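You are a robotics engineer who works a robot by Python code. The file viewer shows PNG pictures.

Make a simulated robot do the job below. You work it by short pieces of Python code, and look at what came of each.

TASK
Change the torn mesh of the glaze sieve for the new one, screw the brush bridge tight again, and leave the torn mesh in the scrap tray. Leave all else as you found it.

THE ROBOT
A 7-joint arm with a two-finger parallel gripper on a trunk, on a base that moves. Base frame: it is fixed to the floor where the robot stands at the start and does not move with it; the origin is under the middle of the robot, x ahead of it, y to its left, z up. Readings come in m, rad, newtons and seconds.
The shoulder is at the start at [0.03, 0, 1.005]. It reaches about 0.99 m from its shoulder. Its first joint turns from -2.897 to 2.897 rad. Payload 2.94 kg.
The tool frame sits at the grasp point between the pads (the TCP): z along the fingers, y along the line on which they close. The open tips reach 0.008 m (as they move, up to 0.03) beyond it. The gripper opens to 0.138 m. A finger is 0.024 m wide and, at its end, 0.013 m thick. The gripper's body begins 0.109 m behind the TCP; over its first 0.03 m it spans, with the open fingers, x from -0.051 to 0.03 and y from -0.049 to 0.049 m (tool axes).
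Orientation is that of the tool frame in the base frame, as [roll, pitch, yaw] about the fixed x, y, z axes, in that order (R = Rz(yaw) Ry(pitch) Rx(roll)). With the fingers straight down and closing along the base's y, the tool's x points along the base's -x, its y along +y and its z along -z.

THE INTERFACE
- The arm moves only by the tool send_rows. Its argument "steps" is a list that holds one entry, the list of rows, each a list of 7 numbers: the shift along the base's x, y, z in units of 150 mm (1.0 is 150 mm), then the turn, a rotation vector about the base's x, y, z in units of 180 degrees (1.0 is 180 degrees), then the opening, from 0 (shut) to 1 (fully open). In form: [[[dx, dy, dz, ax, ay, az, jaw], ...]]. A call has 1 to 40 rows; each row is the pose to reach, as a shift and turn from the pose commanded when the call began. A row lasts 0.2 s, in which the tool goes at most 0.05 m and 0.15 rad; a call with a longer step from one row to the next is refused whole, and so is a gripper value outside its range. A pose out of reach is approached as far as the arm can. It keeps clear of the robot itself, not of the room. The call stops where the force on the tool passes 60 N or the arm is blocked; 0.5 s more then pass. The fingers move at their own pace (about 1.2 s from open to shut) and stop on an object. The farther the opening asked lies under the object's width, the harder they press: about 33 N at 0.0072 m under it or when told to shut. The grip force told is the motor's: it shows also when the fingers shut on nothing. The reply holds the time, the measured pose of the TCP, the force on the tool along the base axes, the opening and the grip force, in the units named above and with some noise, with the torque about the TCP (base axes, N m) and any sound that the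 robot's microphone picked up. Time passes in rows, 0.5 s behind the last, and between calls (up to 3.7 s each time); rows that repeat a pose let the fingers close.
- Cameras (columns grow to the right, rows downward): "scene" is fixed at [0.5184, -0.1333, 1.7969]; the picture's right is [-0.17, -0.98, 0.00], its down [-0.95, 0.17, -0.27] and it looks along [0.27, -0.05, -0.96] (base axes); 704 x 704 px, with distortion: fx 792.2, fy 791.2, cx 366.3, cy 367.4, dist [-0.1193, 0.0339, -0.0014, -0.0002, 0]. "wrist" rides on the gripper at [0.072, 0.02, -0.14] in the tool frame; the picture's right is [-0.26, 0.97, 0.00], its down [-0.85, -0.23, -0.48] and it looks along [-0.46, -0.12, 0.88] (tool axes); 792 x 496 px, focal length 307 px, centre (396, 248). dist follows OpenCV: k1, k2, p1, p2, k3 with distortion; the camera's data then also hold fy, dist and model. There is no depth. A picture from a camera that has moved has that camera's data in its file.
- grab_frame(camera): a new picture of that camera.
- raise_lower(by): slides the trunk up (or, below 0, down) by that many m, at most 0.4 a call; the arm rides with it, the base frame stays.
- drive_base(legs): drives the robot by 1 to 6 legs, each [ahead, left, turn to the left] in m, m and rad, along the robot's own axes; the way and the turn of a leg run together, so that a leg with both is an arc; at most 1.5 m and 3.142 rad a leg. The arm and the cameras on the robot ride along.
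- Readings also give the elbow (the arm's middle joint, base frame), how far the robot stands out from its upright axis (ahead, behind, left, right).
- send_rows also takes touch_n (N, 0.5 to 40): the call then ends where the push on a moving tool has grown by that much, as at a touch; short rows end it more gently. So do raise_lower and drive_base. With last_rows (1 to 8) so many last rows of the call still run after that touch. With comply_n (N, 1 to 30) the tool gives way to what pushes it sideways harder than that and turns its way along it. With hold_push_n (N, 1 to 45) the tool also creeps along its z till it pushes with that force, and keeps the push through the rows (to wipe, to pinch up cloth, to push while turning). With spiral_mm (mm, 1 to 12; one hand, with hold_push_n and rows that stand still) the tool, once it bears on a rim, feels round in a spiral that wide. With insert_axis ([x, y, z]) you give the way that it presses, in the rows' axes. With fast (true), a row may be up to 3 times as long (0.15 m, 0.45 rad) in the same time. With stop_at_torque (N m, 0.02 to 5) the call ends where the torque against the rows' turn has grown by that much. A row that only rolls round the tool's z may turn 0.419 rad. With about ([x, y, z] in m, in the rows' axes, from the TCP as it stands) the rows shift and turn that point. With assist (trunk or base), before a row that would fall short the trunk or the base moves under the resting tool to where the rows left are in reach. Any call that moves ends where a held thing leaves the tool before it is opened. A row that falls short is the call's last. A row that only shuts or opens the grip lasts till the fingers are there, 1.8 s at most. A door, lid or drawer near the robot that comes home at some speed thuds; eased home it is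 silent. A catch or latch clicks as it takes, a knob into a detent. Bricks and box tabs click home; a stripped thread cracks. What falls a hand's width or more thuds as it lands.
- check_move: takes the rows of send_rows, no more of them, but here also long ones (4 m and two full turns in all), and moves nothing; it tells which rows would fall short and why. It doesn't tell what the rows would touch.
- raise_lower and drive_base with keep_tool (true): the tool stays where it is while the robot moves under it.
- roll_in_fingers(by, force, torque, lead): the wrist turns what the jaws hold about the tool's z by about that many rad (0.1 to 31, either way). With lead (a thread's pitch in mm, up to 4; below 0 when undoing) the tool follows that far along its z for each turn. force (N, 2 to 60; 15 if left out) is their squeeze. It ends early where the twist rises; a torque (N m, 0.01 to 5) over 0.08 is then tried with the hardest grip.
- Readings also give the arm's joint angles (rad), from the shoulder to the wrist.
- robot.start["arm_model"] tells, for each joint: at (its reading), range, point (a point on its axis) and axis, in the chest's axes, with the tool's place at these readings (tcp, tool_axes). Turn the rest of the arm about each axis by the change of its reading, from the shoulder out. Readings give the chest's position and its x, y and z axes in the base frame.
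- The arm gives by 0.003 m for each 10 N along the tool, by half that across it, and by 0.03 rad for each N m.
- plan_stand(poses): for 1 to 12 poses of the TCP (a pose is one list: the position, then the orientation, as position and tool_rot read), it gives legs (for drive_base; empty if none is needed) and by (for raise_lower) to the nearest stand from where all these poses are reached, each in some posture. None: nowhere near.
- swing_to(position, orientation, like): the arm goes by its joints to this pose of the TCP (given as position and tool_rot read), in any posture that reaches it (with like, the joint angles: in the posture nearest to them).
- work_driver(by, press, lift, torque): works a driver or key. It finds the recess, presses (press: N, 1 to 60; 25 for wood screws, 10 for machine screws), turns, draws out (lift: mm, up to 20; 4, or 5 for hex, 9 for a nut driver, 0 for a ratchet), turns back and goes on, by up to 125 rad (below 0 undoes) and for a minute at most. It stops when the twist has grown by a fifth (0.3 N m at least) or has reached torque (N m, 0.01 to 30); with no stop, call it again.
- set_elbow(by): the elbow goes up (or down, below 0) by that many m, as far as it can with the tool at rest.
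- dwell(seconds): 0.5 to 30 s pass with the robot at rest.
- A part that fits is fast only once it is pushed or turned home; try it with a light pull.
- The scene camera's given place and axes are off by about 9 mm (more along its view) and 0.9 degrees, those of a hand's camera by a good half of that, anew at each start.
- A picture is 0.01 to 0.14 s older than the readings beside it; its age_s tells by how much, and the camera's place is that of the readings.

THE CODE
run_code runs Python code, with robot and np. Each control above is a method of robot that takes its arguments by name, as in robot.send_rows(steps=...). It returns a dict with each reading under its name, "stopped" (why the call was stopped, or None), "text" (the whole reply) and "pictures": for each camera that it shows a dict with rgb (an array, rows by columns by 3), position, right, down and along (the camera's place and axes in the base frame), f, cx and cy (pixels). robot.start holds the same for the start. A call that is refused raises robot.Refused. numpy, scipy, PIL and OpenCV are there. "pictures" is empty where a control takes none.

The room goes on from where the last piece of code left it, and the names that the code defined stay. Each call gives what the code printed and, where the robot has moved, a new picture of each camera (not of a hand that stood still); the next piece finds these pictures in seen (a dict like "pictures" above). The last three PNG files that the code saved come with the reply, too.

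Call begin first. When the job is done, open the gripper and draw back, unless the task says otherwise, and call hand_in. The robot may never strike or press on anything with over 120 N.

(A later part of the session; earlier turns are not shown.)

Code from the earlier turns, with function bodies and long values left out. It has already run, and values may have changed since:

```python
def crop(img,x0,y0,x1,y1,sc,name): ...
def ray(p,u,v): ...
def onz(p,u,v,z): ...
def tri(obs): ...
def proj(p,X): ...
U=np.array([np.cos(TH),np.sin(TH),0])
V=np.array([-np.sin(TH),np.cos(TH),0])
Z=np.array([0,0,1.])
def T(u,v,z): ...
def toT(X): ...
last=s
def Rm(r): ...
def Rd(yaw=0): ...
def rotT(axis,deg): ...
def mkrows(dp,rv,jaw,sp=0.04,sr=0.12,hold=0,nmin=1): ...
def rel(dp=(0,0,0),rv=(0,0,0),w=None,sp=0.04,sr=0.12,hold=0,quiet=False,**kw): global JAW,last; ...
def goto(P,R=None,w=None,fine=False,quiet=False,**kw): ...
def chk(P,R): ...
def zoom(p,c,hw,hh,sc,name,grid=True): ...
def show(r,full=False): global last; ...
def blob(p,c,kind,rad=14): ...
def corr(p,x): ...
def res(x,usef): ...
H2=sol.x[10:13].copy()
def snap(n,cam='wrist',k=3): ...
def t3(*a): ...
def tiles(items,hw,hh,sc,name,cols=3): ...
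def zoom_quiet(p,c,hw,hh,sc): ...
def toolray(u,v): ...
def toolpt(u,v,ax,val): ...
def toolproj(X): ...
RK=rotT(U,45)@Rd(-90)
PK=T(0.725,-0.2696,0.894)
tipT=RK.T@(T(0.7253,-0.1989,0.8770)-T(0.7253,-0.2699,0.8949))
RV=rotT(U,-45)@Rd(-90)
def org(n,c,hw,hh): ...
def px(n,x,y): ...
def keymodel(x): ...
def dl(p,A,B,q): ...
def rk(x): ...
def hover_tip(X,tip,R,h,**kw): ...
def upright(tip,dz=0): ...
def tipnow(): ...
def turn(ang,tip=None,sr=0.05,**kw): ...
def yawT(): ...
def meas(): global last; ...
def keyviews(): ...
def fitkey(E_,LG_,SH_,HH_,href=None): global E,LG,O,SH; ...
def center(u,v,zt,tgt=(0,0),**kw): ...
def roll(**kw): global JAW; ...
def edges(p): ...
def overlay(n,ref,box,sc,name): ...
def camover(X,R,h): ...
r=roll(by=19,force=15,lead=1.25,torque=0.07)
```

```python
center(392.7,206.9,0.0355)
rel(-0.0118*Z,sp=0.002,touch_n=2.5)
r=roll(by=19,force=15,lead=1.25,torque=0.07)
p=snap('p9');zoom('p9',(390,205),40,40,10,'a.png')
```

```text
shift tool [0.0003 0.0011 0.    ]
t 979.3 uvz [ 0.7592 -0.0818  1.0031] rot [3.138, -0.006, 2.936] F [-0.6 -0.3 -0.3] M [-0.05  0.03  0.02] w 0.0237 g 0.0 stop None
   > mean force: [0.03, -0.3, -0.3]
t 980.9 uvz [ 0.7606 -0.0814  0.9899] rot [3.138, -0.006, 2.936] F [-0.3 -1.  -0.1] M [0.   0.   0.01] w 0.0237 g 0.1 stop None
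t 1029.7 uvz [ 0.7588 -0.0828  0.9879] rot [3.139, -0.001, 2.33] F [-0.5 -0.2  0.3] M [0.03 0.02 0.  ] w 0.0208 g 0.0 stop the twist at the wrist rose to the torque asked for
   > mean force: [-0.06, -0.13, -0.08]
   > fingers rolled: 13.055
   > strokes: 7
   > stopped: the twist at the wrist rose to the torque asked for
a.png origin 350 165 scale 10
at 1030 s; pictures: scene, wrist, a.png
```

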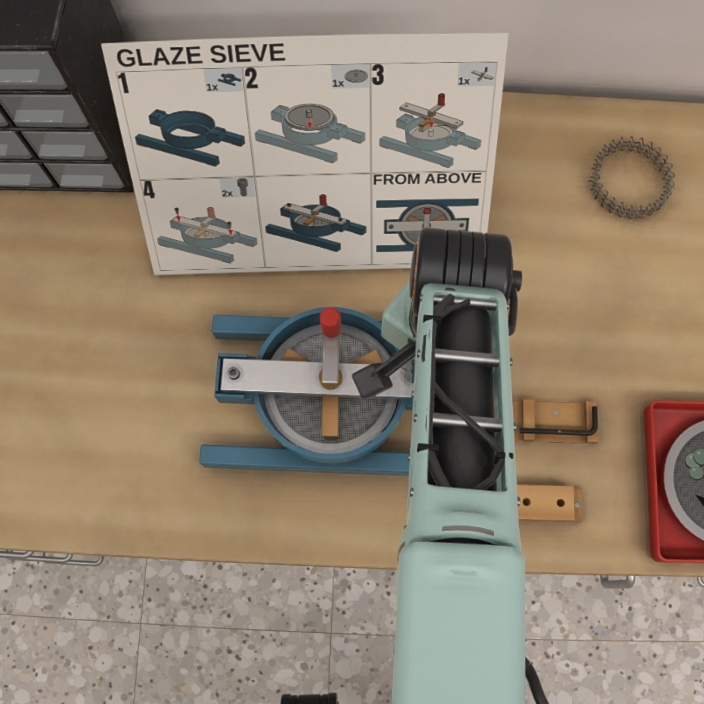

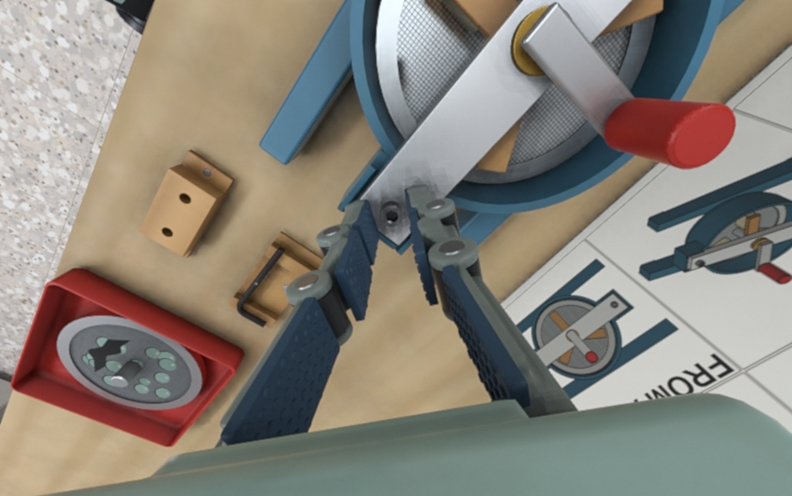

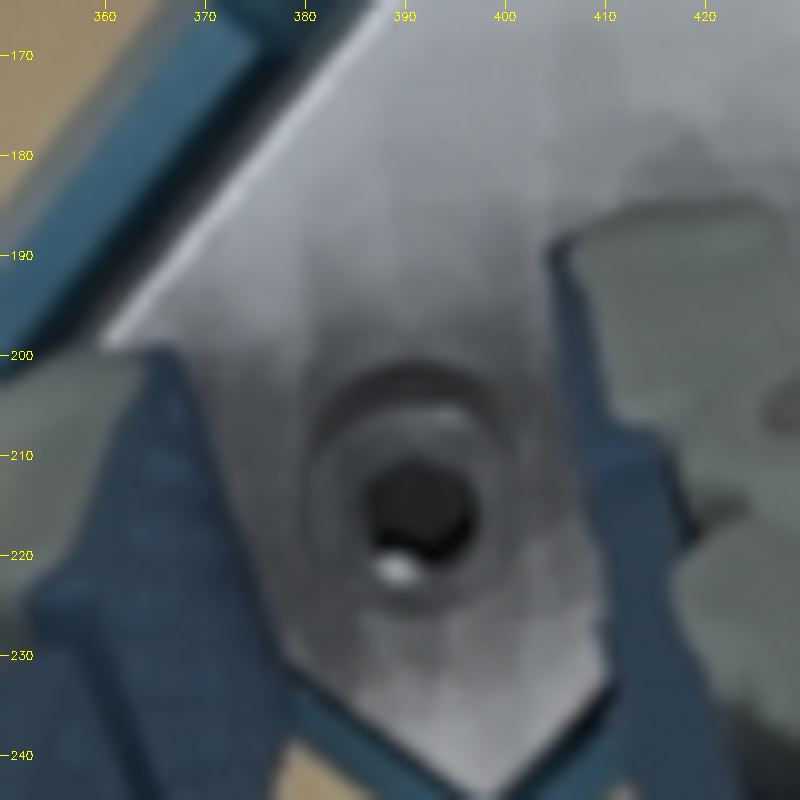

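```python
rel(0.07*Z,sp=0.02,w=0.03,quiet=True)
goto(T(0.70,-0.27,1.03),Rd(-90),quiet=True)
goto(PK+0.07*Z,RK,quiet=True)
goto(PK+0.025*Z,RK,fine=True)
p=snap('g20');overlay('g20','g0',(290,130,510,310),5,'a.png')
```

```text
t 1036.4 uvz [ 0.7246 -0.2696  0.9184] rot [-3.138, -0.788, 1.352] F [-0.   0.2  0.1] M [ 0.04 -0.02 -0.01] w 0.0297 g 0.0 stop None
at 1036 s; pictures: scene, wrist, a.png
```

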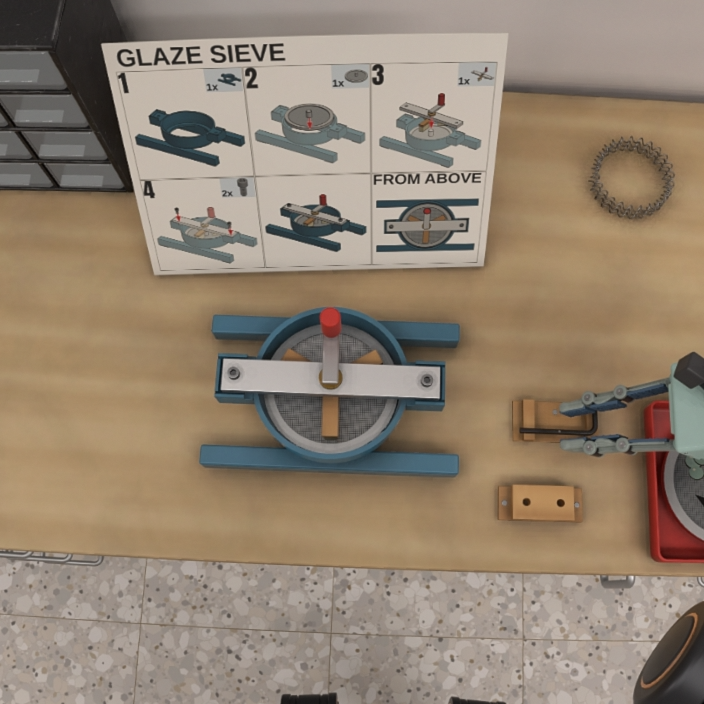

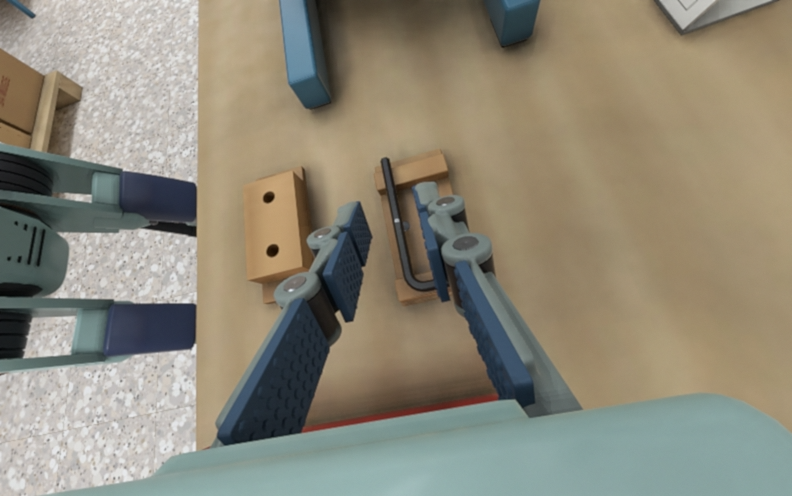

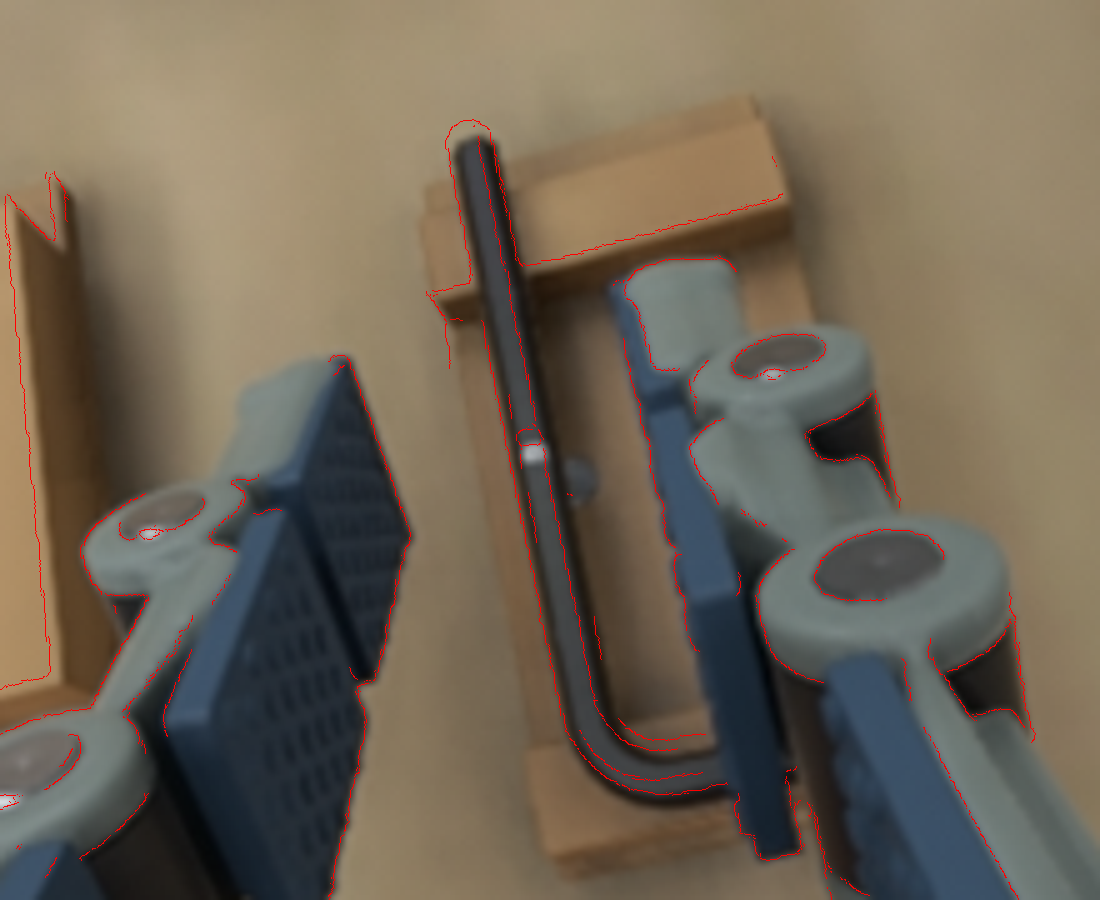

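```python
rel(-0.0012*V,w=0.02,hold=1,quiet=True)
r=rel((0.8945-last['position'][2])*Z,sp=0.004,touch_n=4)
assert not r['stopped']
rel(w=0.010,hold=2,quiet=True)
rel(w=0.002,hold=4)
snap('g21')
rel((0,0,0.01),sp=0.005,quiet=True)
rel((0,0,0.10),quiet=True)
goto(H2+0.05*Z-RV@tipT,RV,quiet=True)
goto(H2+0.006*Z-RV@tipT,RV,fine=True,sp=0.02)
p=snap('g22');overlay('g22','g2',(330,100,440,220),8,'a.png')
```

```text
t 1038.4 uvz [ 0.7257 -0.2705  0.8946] rot [-3.138, -0.789, 1.353] F [ 0.7 -0.9  0.4] M [0.03 0.02 0.  ] w 0.0196 g 0.0 stop None
t 1041.0 uvz [ 0.7259 -0.2712  0.8955] rot [-3.138, -0.789, 1.353] F [-0.5 -0.9 -0.2] M [-0.02 -0.   -0.01] w 0.0069 g 32.9 stop None
   > mean force: [-0.21, -0.08, -0.23]
t 1047.7 uvz [ 0.6399 -0.2265  0.9578] rot [-3.133, 0.779, 1.361] F [-0.5 -0.6 -0.7] M [ 0.01  0.01 -0.02] w 0.0077 g 32.8 stop None
at 1048 s; pictures: scene, wrist, a.png
```

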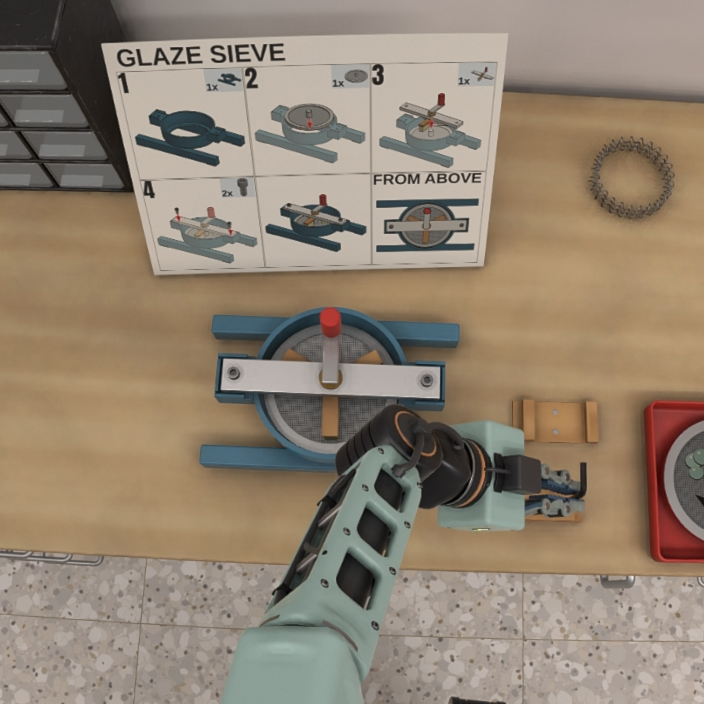

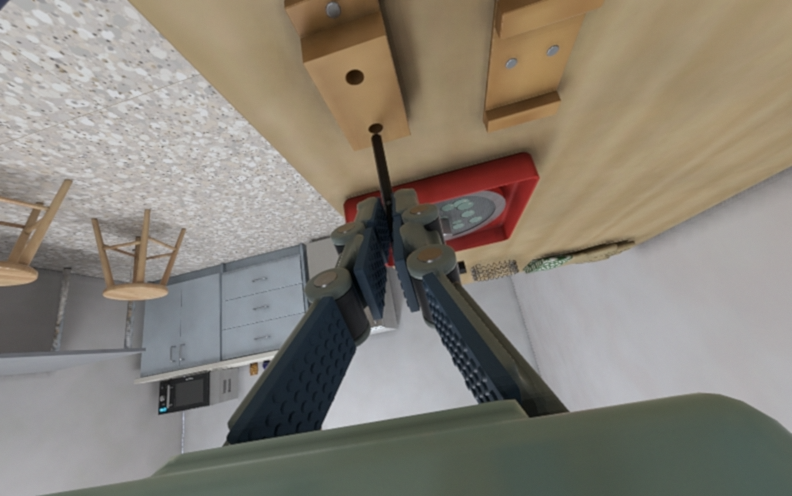

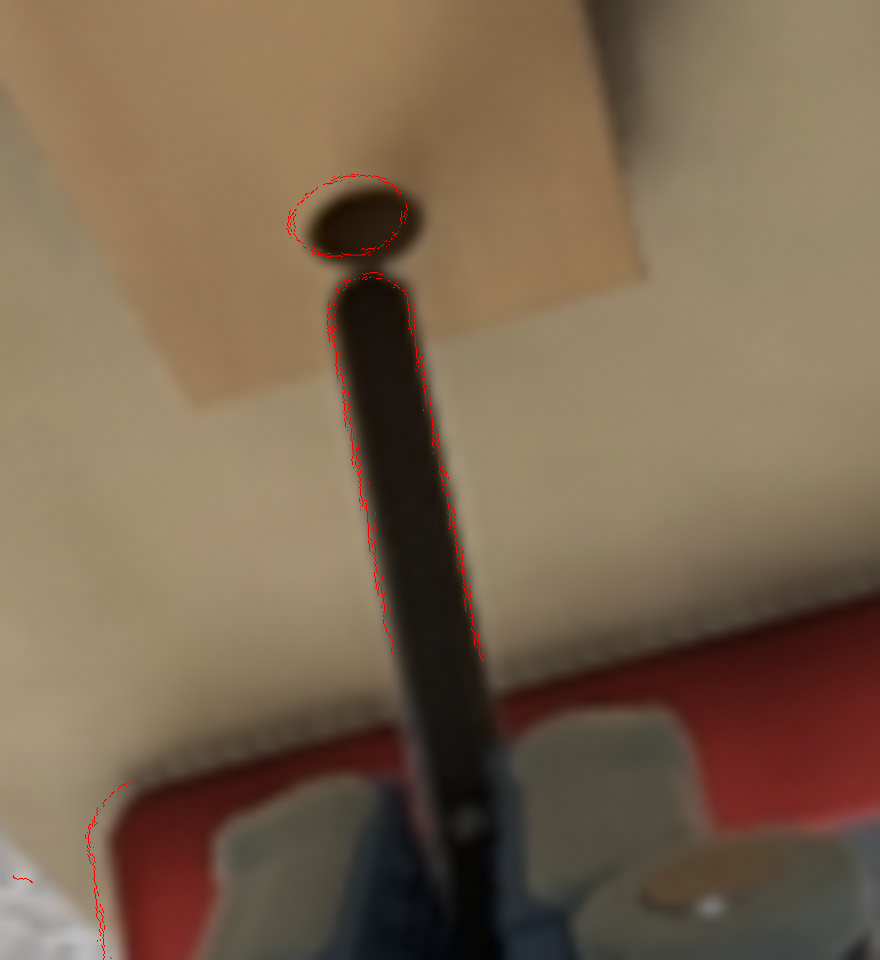

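```python
rel(0.001*U-0.0003*V,hold=1,quiet=True)
r=rel((0,0,-0.030),sp=0.002,touch_n=3)
tz=toT(np.array(last['position'])+Rm(last)@tipT);print('tip',tz)
assert tz[2]<0.871
rel(w=0.012,hold=2,quiet=True)
rel(w=0.022,hold=2,quiet=True)
rel(w=0.045,hold=2,quiet=True)
rel(0.035*V,sp=0.01,touch_n=3)
rel(0.02*V+0.08*Z,quiet=True)
goto(T(0.645,-0.235,1.03),Rd(-90),w=0.09,hold=3,quiet=True);snap('g5')
goto(T(0.645,-0.246,1.01),Rd(0),hold=3,quiet=True);snap('g6')
goto(T(0.645,-0.246,1.01),Rd(90),hold=3,quiet=True);snap('g7')
tiles([(n,T(0.65,-0.246,0.925)) for n in('g5','g6','g7')],65,65,5,'a.png',2)
```

```text
t 1051.5 uvz [ 0.6394 -0.2284  0.9395] rot [-3.133, 0.781, 1.361] F [ 0.4 -0.1  0.8] M [0.03 0.03 0.  ] w 0.0077 g 33.1 stop stopped in row 13: the force on the tool changed by as much as was asked; the commanded pose now lies on the row's line, as far along as the tool got
   > stopped in row 13: the force on the tool changed by as much as was asked; the commanded pose now lies on the row's line, as far along as the tool got
tip [ 0.6389 -0.246   0.8684]
t 1056.2 uvz [ 0.6398 -0.1935  0.9385] rot [-3.133, 0.781, 1.361] F [ 0.5 -0.1  0.3] M [-0.03 -0.02  0.01] w 0.0454 g 0.1 stop None
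at 1066 s; pictures: scene, wrist, _z.png, a.png
```

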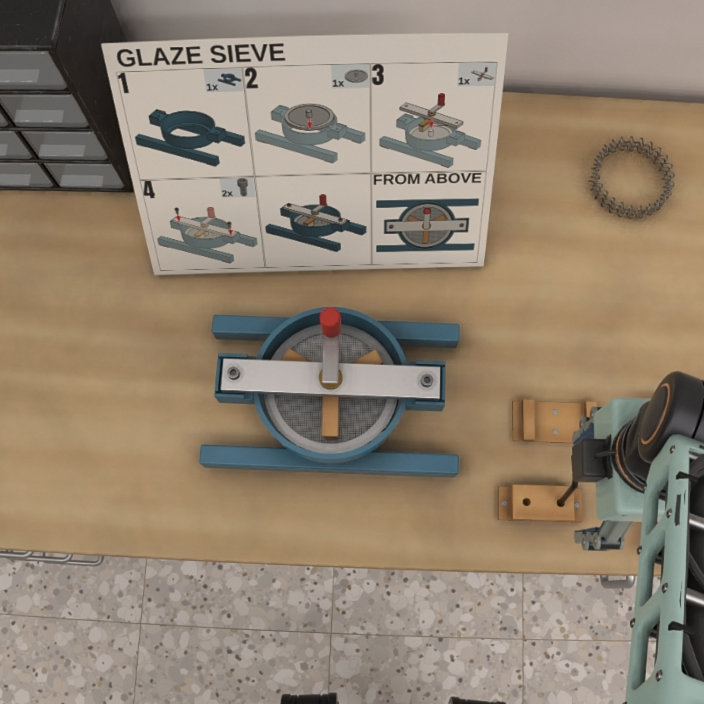

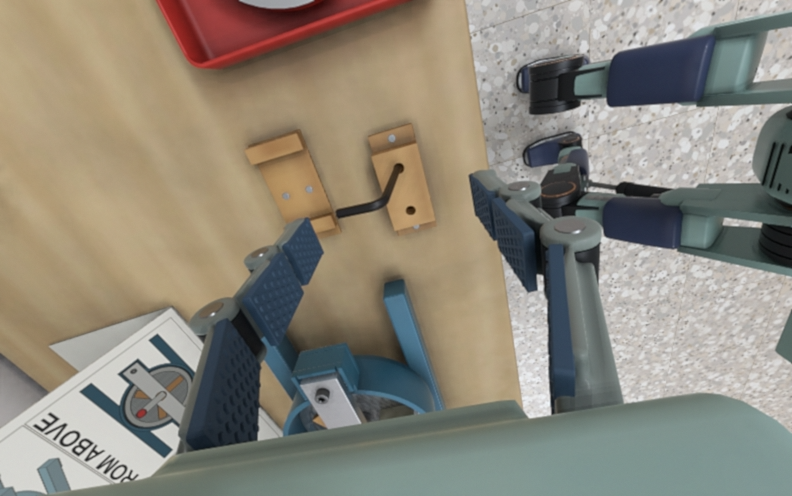

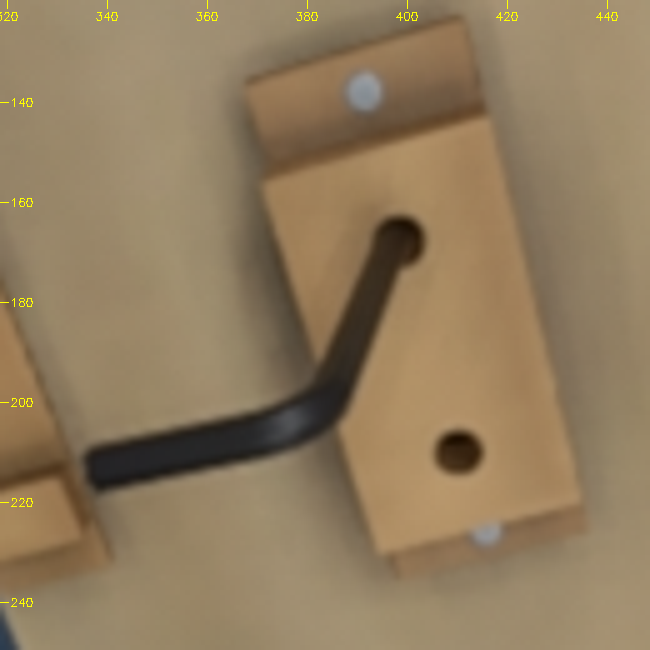

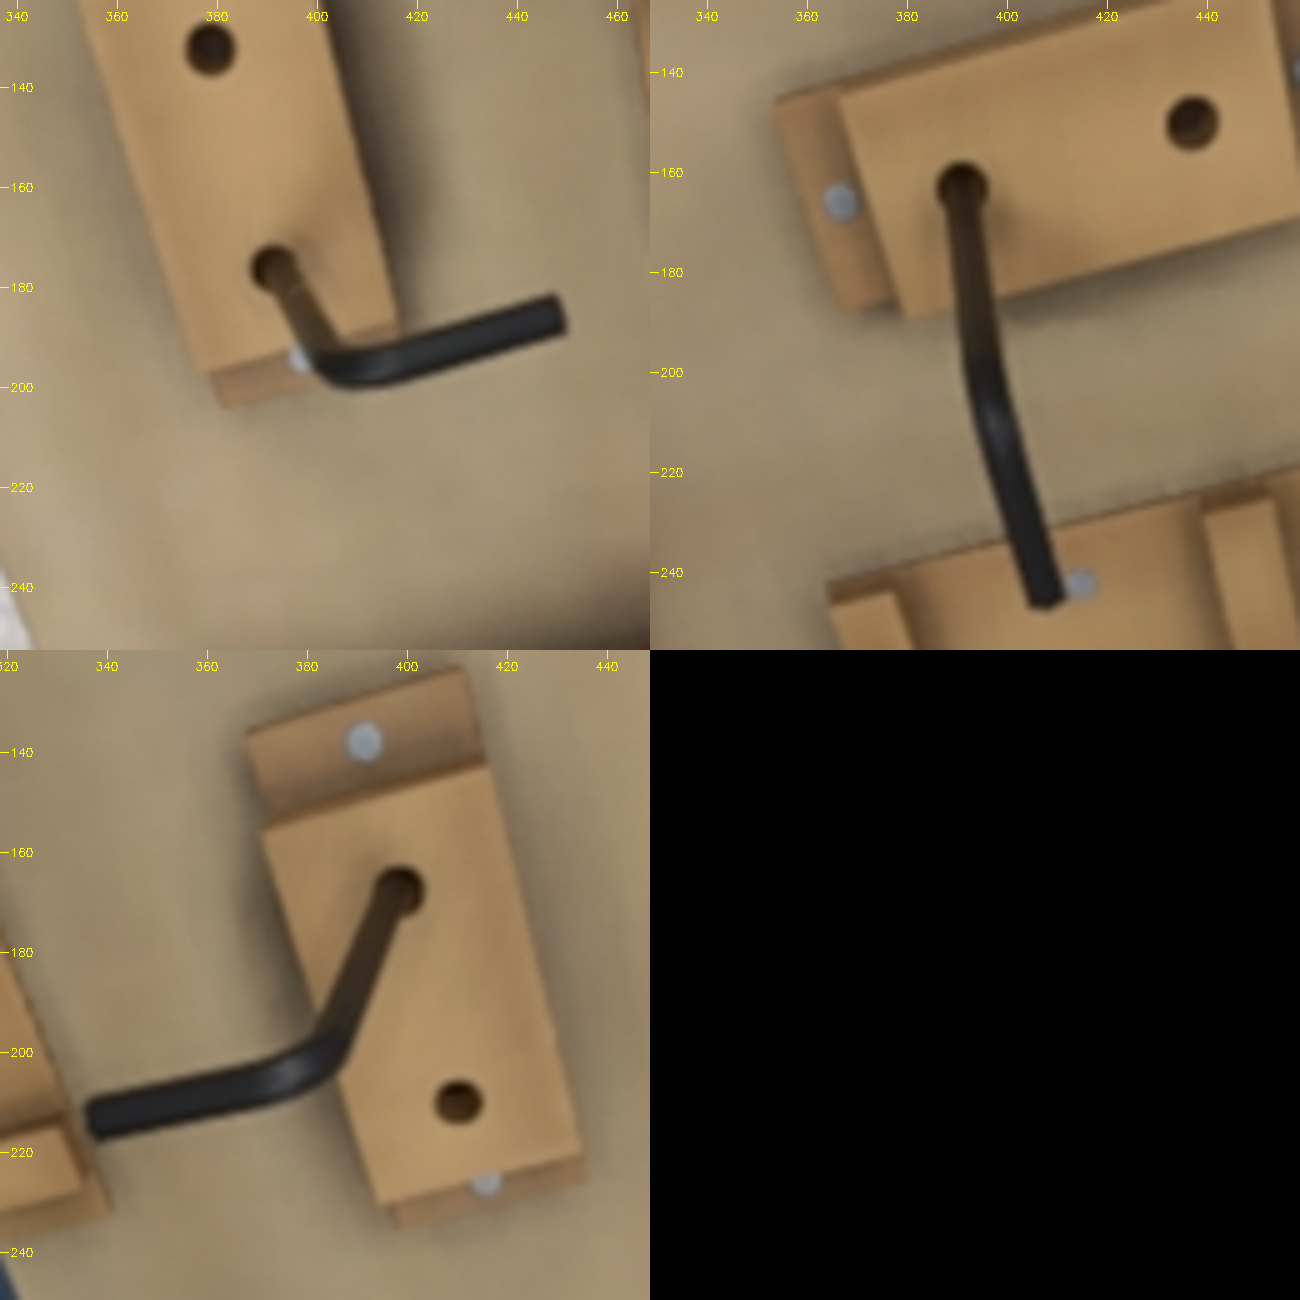

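```python
A,C,Ee,RKEY=fitkey({'g5':(561,313),'g6':(1046,601),'g7':(89,1120)},{'g5':[(283,278),(318,342)],'g6':[(966,210),(980,360)],'g7':[(392,895),(337,1025)]},{'g5':[(420,357),(530,322)],'g6':[(1015,500),(1037,575)],'g7':[(250,1086),(130,1111)]},{'g5':(210,50),'g6':(1192,122),'g7':(458,1102)})
RG=np.stack([-RKEY[:,0],RKEY[:,1],-RKEY[:,2]],1)
PG=C+0.002*RG[:,2]
goto(T(0.655,-0.247,1.03),Rd(90),w=0.03,quiet=True)
goto(PG-0.05*RG[:,2],RG,fine=True)
r=goto(PG,RG,sp=0.005,touch_n=3)
assert not r['stopped']
snap('g23')
rel(w=0.012,hold=2,quiet=True)
rel(w=0.0,hold=5)
r=rel(-0.03*RG[:,2],sp=0.004,touch_n=6)
rel(0.09*Z,quiet=True)
goto(T(0.66,-0.18,1.09),Rd(0),hold=2)
p=snap('g24');overlay('g24','g10',(360,160,430,260),9,'a.png')
```

```text
g5 [-0.0003  0.0001  0.    ]
g6 [0.0017 0.0005 0.    ]
g7 [ 0.0009 -0.0002  0.    ]
[ 0.6389 -0.2462  0.8672] [-1.1286  7.8041  0.3442] [ 0.6511 -0.2444  0.957 ] [ 0.6838 -0.2443  0.9525] [ 0.6  0.4  0.6 -0.3  0.  -0.1 -0.1 -0.3 -0.1  0.4  0.1  0.2 -0.6 -0.7
  0.5  0.8 -0.5 -0.1]
t 1070.9 uvz [ 0.6563 -0.2444  1.0038] rot [-3.124, -0.131, 2.93] F [0.8 0.6 0. ] M [ 0.   -0.01  0.01] w 0.0298 g 0.1 stop None
t 1073.3 uvz [ 0.652  -0.2444  0.9545] rot [-3.122, -0.142, 2.939] F [-0.  -0.4 -0.2] M [-0.    0.01 -0.02] w 0.0298 g 0.0 stop None
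t 1076.1 uvz [ 0.652  -0.2444  0.9542] rot [-3.122, -0.142, 2.939] F [-0.2  0.7  0. ] M [ 0.   -0.02  0.04] w 0.006 g 32.2 stop None
   > mean force: [-0.04, 0.07, 0.15]
t 1078.2 uvz [ 0.6568 -0.2448  0.9852] rot [-3.122, -0.142, 2.939] F [-0.6  0.2  0.3] M [-0.02 -0.01 -0.02] w 0.006 g 32.4 stop None
t 1080.2 uvz [ 0.6593 -0.1806  1.0901] rot [3.14, 0.0, 2.93] F [ 0.   0.  -0.1] M [0.03 0.05 0.  ] w 0.006 g 31.8 stop None
   > mean force: [0.5, 0.73, -0.16]
at 1080 s; pictures: scene, wrist, a.png
```

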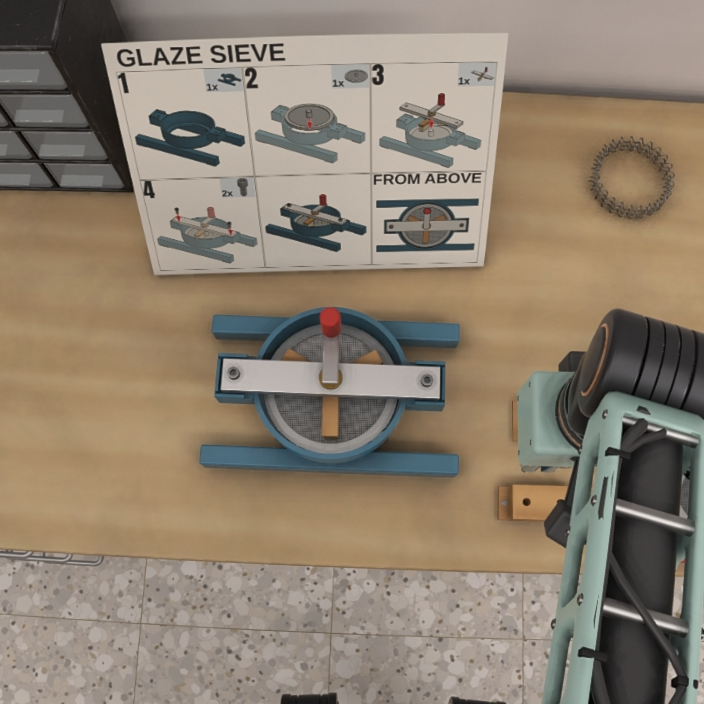

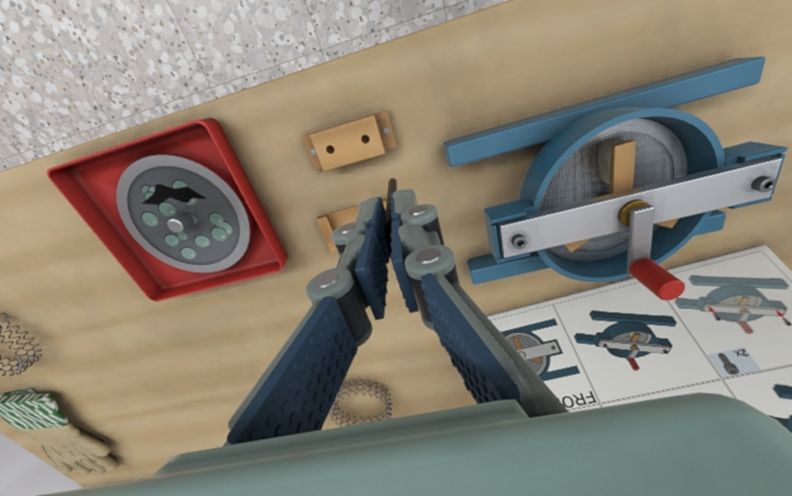

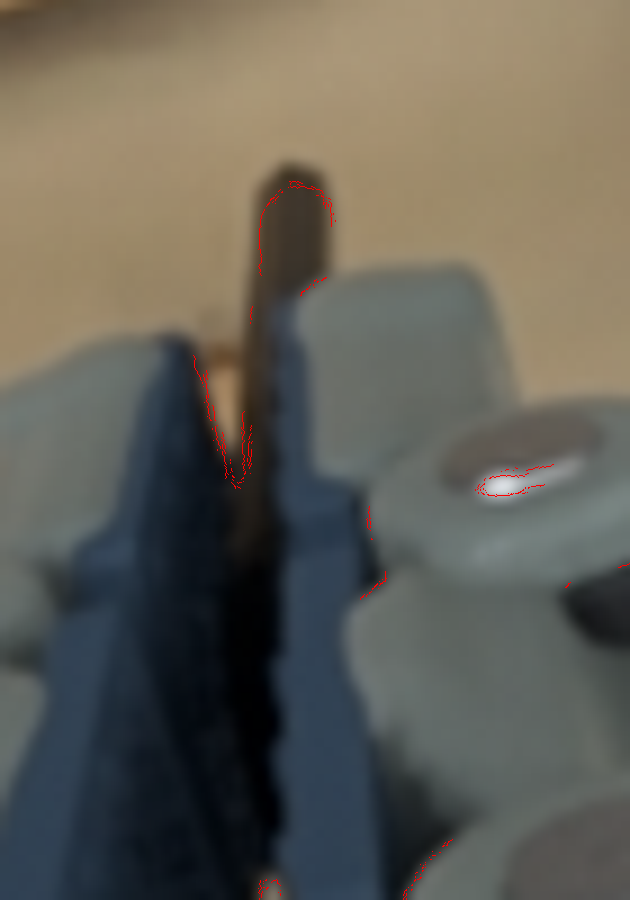

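```python
KT=toolpt(392.2,181.7,2,0.088);print(KT)
SR=T(0.7598,-0.0818,0.9636);SL=T(0.7597,0.1302,0.9636)
goto(SR+0.04*Z-Rd(0)@KT,Rd(0),quiet=True)
hover_tip(SR,KT,Rd(0),0.015)
p=snap('q0');zoom('q0',(393,180),30,30,12,'a.png')
print(proj(p,SR),toolproj(KT+[0,0,0.015]))
```

```text
[ 0.0003 -0.      0.088 ]
t 1082.5 uvz [ 0.7609 -0.0818  1.0656] rot [-3.141, 0.001, 2.932] F [-0.2  0.4 -1.2] M [-0.01  0.01  0.01] w 0.006 g 31.7 stop None
a.png origin 363 150 scale 12
[391.0651 174.4847] [392.4858 176.2112]
at 1083 s; pictures: scene, wrist, a.png
```

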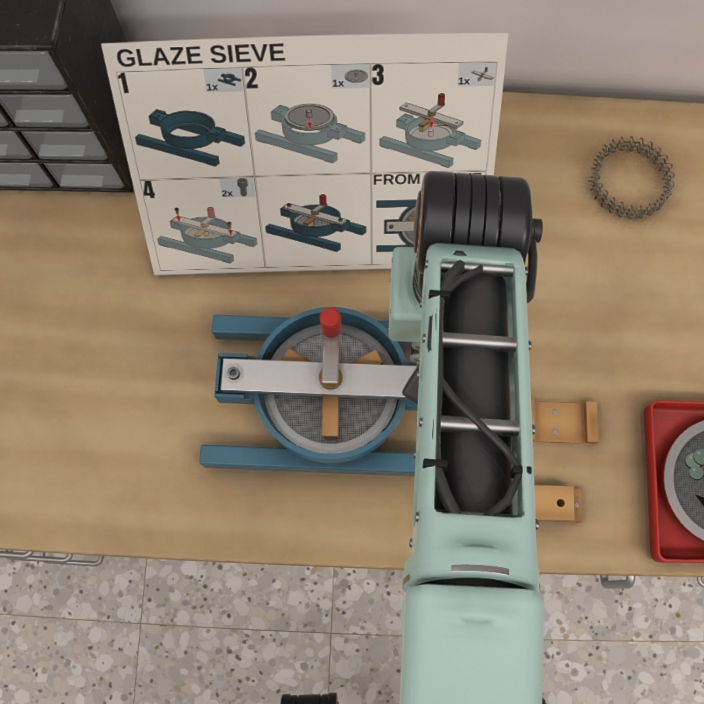

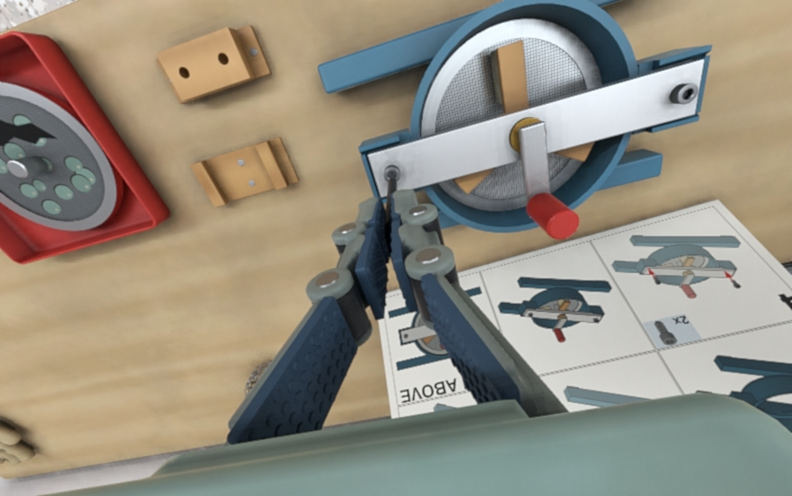

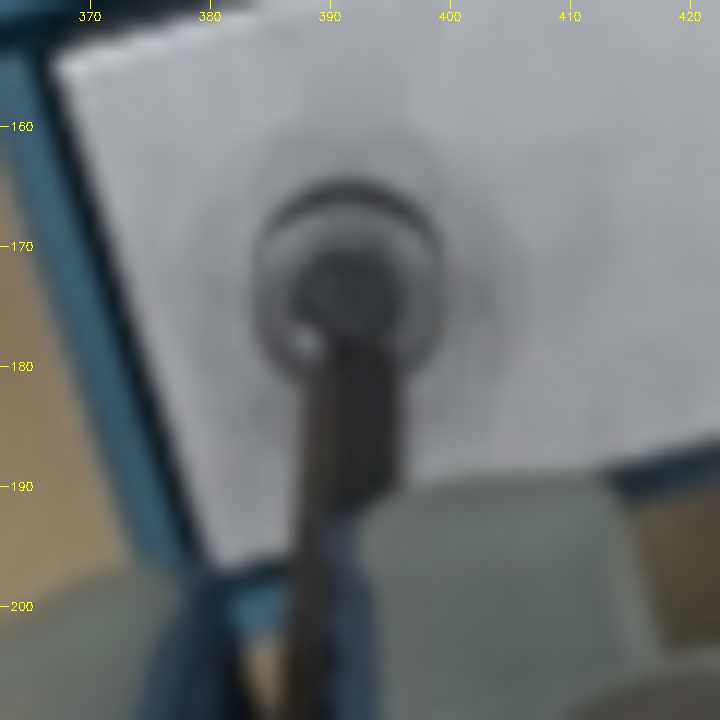

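```python
q=toolpt(391.5,174.4,2,0.1025);d=q-KT;d[2]=0;print(d)
rel(Rm(last)@d-0.0085*Z,hold=2)
r=robot.work_driver(by=3,press=10,lift=5,torque=0.2);show(r);print(tipnow(),yawT())
p=snap('q1');zoom('q1',(393,180),30,30,12,'a.png')
```

```text
[ 0.0017 -0.0003  0.    ]
t 1083.2 uvz [ 0.7595 -0.0803  1.0578] rot [-3.141, 0.003, 2.932] F [-0.2 -0.4  0.2] M [-0.02  0.01  0.01] w 0.006 g 32.2 stop None
   > mean force: [-0.3, 0.3, -0.52]
t 1102.6 uvz [ 0.7597 -0.0812  1.0492] rot [-3.131, 0.022, 1.491] F [-1.8  0.3  2.1] M [0.   0.12 0.01] w 0.006 g 31.7 stop the twist has grown
   > turned: 0.768
   > stopped: the twist has grown
[ 0.759  -0.0829  0.9612] -1.4394078140984794
a.png origin 363 150 scale 12
at 1103 s; pictures: scene, wrist, a.png
```

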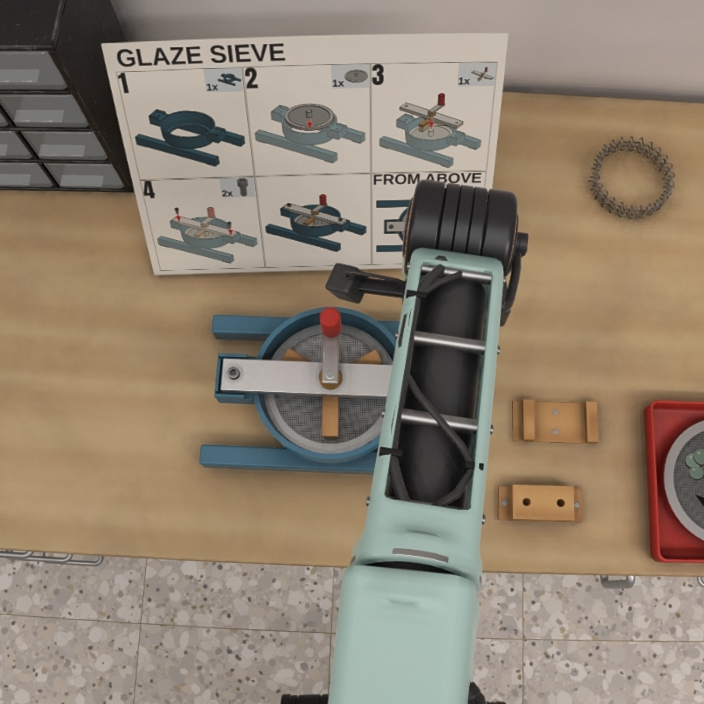

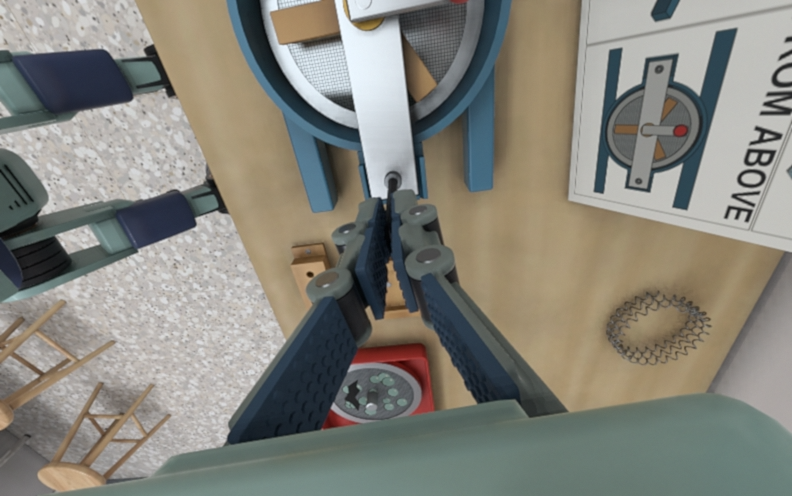

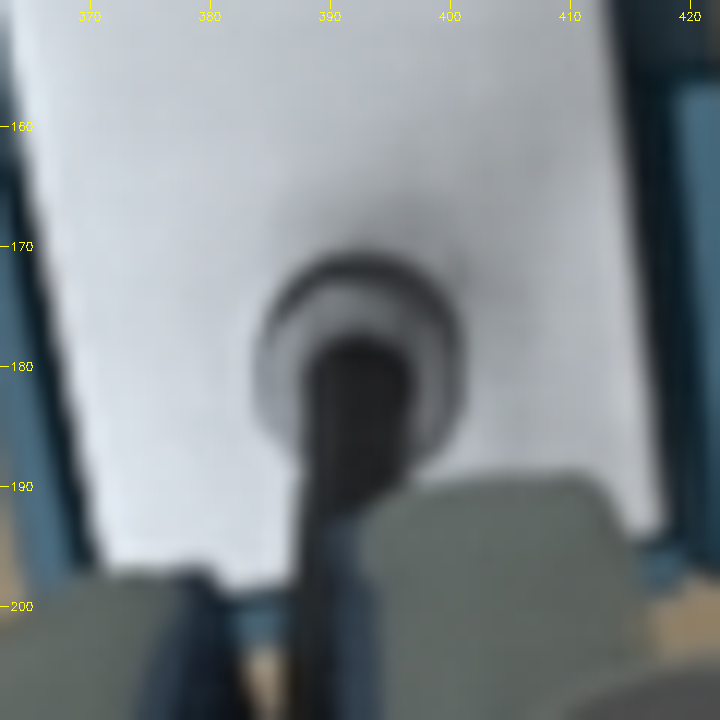

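```python
def mz(n=4):
    global last
    v=[]
    for i in range(n):
        r=robot.dwell(seconds=0.5);last=r;v.append(r['ft_torque'][2])
        for l in r['text'].split('\n'):
            if 'sound' in l.lower() or 'crack' in l.lower(): print(l)
    return round(float(np.mean(v)),3)
def ramp(target,step=0.08,nmax=16):
    for i in range(nmax):
        r=turn(-step,hold=1,quiet=True)
        for l in r['text'].split('\n'):
            if 'sound' in l.lower() or 'crack' in l.lower() or 'heard' in l.lower(): print(l)
        m=mz(3)
        print(round(yawT(),3),'Mz',r['ft_torque'][2],m,'F',toT(last['force']).round(1),'w',last['width'],last['grip_force'],tipnow(),last['joint angles'][6])
        if m>=target or r['stopped']: break
upright(KT)
rel(hold=4,hold_push_n=7);print(tipnow())
ramp(0.33,nmax=12)
```

```text
t 1103.3 uvz [ 0.7583 -0.0832  1.0493] rot [-3.138, 0.008, 1.493] F [-0.2  0.5  0.1] M [-0.04  0.05  0.07] w 0.006 g 32.0 stop None
   > mean force: [-1.18, -0.26, 0.46]
t 1104.5 uvz [ 0.7604 -0.0825  1.0496] rot [-3.141, 0.002, 1.497] F [-1.6  0.8  6.6] M [-0.09  0.19  0.12] w 0.006 g 32.2 stop None
   > mean force: [-1.68, 0.36, 6.3]
[ 0.7603 -0.0824  0.9616]
-1.512 Mz 0.21 0.177 F [-0.7 -0.1  7.6] w 0.0062 32.2 [ 0.7585 -0.0838  0.9611] 1.368
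-1.593 Mz 0.25 0.173 F [-2.2  0.1  6.5] w 0.0062 32.2 [ 0.7581 -0.0833  0.9611] 1.443
-1.67 Mz 0.23 0.217 F [-1.2  0.8  6.9] w 0.0062 32.6 [ 0.7582 -0.0834  0.9611] 1.515
-1.753 Mz 0.29 0.25 F [-0.9  0.8  7.1] w 0.0062 32.2 [ 0.7583 -0.0834  0.9611] 1.592
-1.826 Mz 0.29 0.28 F [-1.4  1.6  7.9] w 0.0062 32.1 [ 0.7581 -0.0832  0.9611] 1.656
-1.91 Mz 0.33 0.287 F [-0.3  0.5  7. ] w 0.0062 32.3 [ 0.7579 -0.0831  0.9611] 1.733
-1.989 Mz 0.33 0.307 F [-3.1  0.8  7.1] w 0.0062 32.6 [ 0.7581 -0.083   0.9611] 1.805
-2.063 Mz 0.4 0.337 F [0.  1.3 5.7] w 0.0062 33.0 [ 0.7579 -0.083   0.9611] 1.873
at 1123 s; pictures: scene, wrist
```

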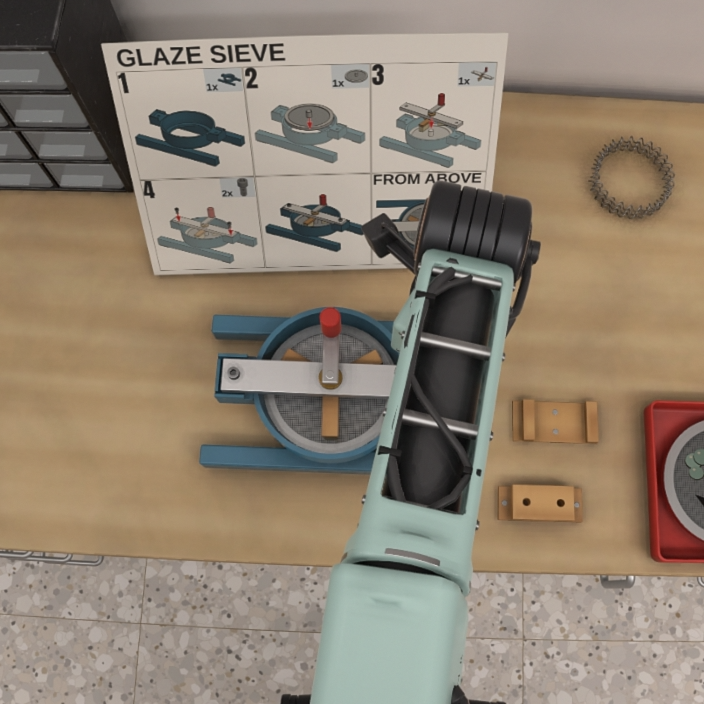

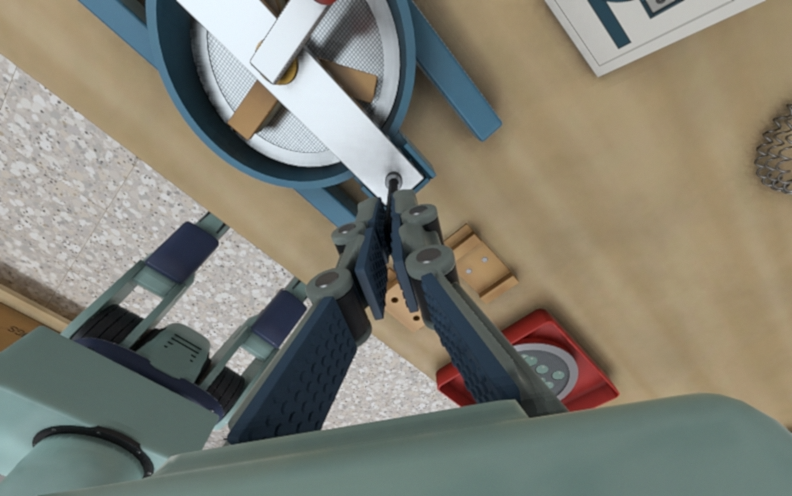

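```python
r=turn(0.10,hold=2);print(mz(3))
r=rel(0.012*Z,sp=0.002,touch_n=12)
rel(0.065*Z,quiet=True)
goto(T(0.74,-0.04,1.13),Rd(-55),quiet=True)
goto(T(0.74,0.08,1.13),Rd(0),quiet=True)
goto(SL+0.05*Z-Rd(0)@KT,Rd(0),quiet=True)
hover_tip(SL,KT,Rd(0),0.015)
p=snap('q2');zoom('q2',(393,180),30,30,12,'a.png')
```

```text
t 1123.5 uvz [ 0.7586 -0.0835  1.049 ] rot [-3.139, -0.004, 0.952] F [-1.8  0.9  5.8] M [-0.    0.16  0.07] w 0.0058 g 32.2 stop None
   > mean force: [-0.9, 1.11, 5.09]
0.03
t 1126.7 uvz [ 0.7609 -0.0835  1.0572] rot [3.14, -0.002, 0.953] F [0.6 0.5 0. ] M [ 0.02 -0.03 -0.02] w 0.0058 g 32.1 stop None
t 1134.3 uvz [0.7597 0.1306 1.0676] rot [-3.137, 0.001, 2.933] F [0.7 0.2 0.2] M [ 0.   -0.02  0.02] w 0.0058 g 31.4 stop None
a.png origin 363 150 scale 12
at 1134 s; pictures: scene, wrist, a.png
```

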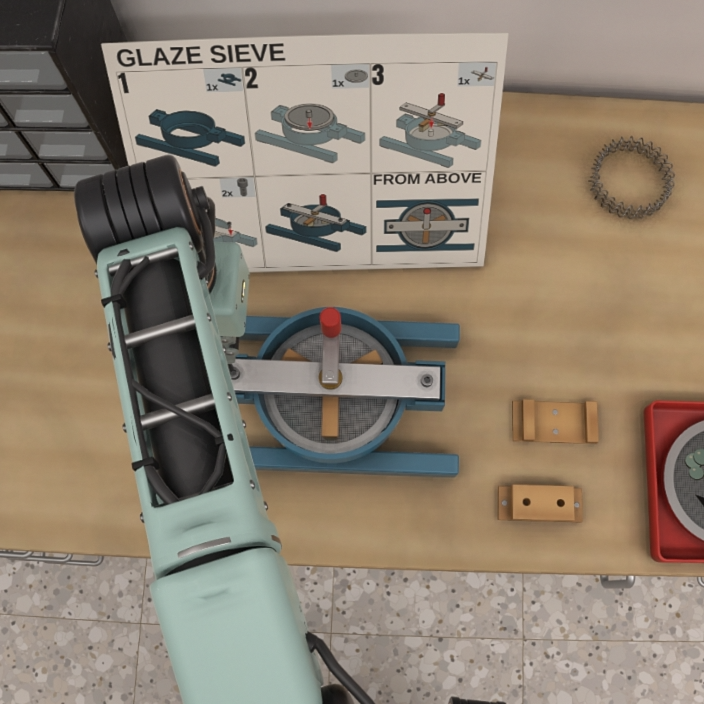

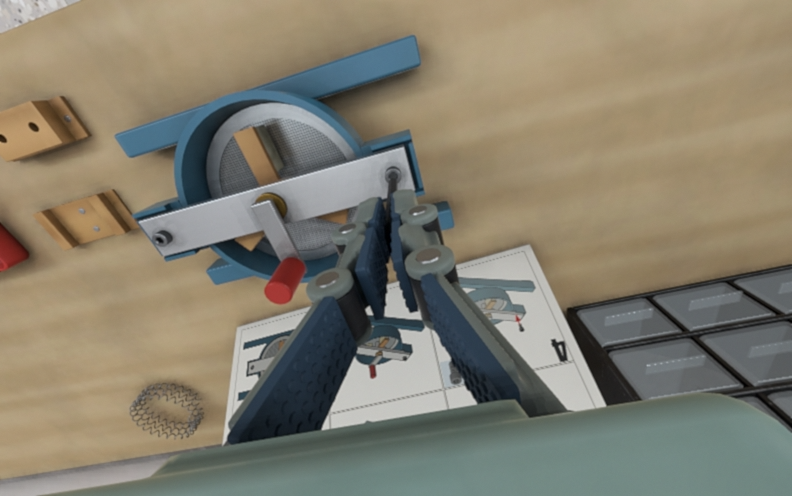

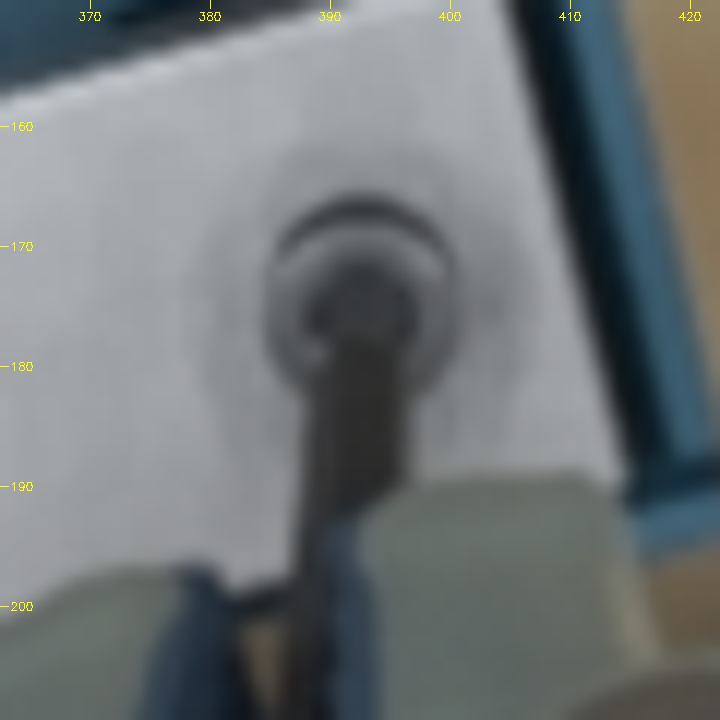

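```python
q=toolpt(392.7,175.5,2,0.1035);d=q-KT;d[2]=0;print(d)
rel(Rm(last)@d-0.0095*Z,hold=2)
r=robot.work_driver(by=3,press=10,lift=5,torque=0.2);show(r);print(tipnow(),yawT(),r['joint angles'])
p=snap('q3');zoom('q3',(393,180),30,30,12,'a.png')
if r['stopped'] and 'twist' in r['stopped'] and r['joint angles'][6]<2.1:
    upright(KT)
    rel(hold=4,hold_push_n=7);print(tipnow())
    ramp(0.33,nmax=11)
```

```text
[0.0003 0.0003 0.    ]
t 1135.1 uvz [0.7596 0.1309 1.0555] rot [-3.137, 0.001, 2.933] F [-0.7 -0.4 -1.1] M [-0.04 -0.03 -0.01] w 0.0058 g 32.1 stop None
   > mean force: [0.1, 0.19, -0.4]
t 1197.8 uvz [0.7563 0.1342 1.0559] rot [-3.117, 0.028, -0.499] F [0.  0.  0.8] M [-0.03 -0.03  0.  ] w 0.0058 g 32.1 stop the bit has found no recess
   > mean force: [-0.09, -0.12, 3.73]
   > turned: 0.0
   > stopped: the bit has found no recess
[0.7548 0.1369 0.968 ] 2.853777493081107 [-0.054, 0.714, 0.548, 1.126, -0.318, 1.391, -2.306]
a.png origin 363 150 scale 12
at 1198 s; pictures: scene, wrist, a.png
```

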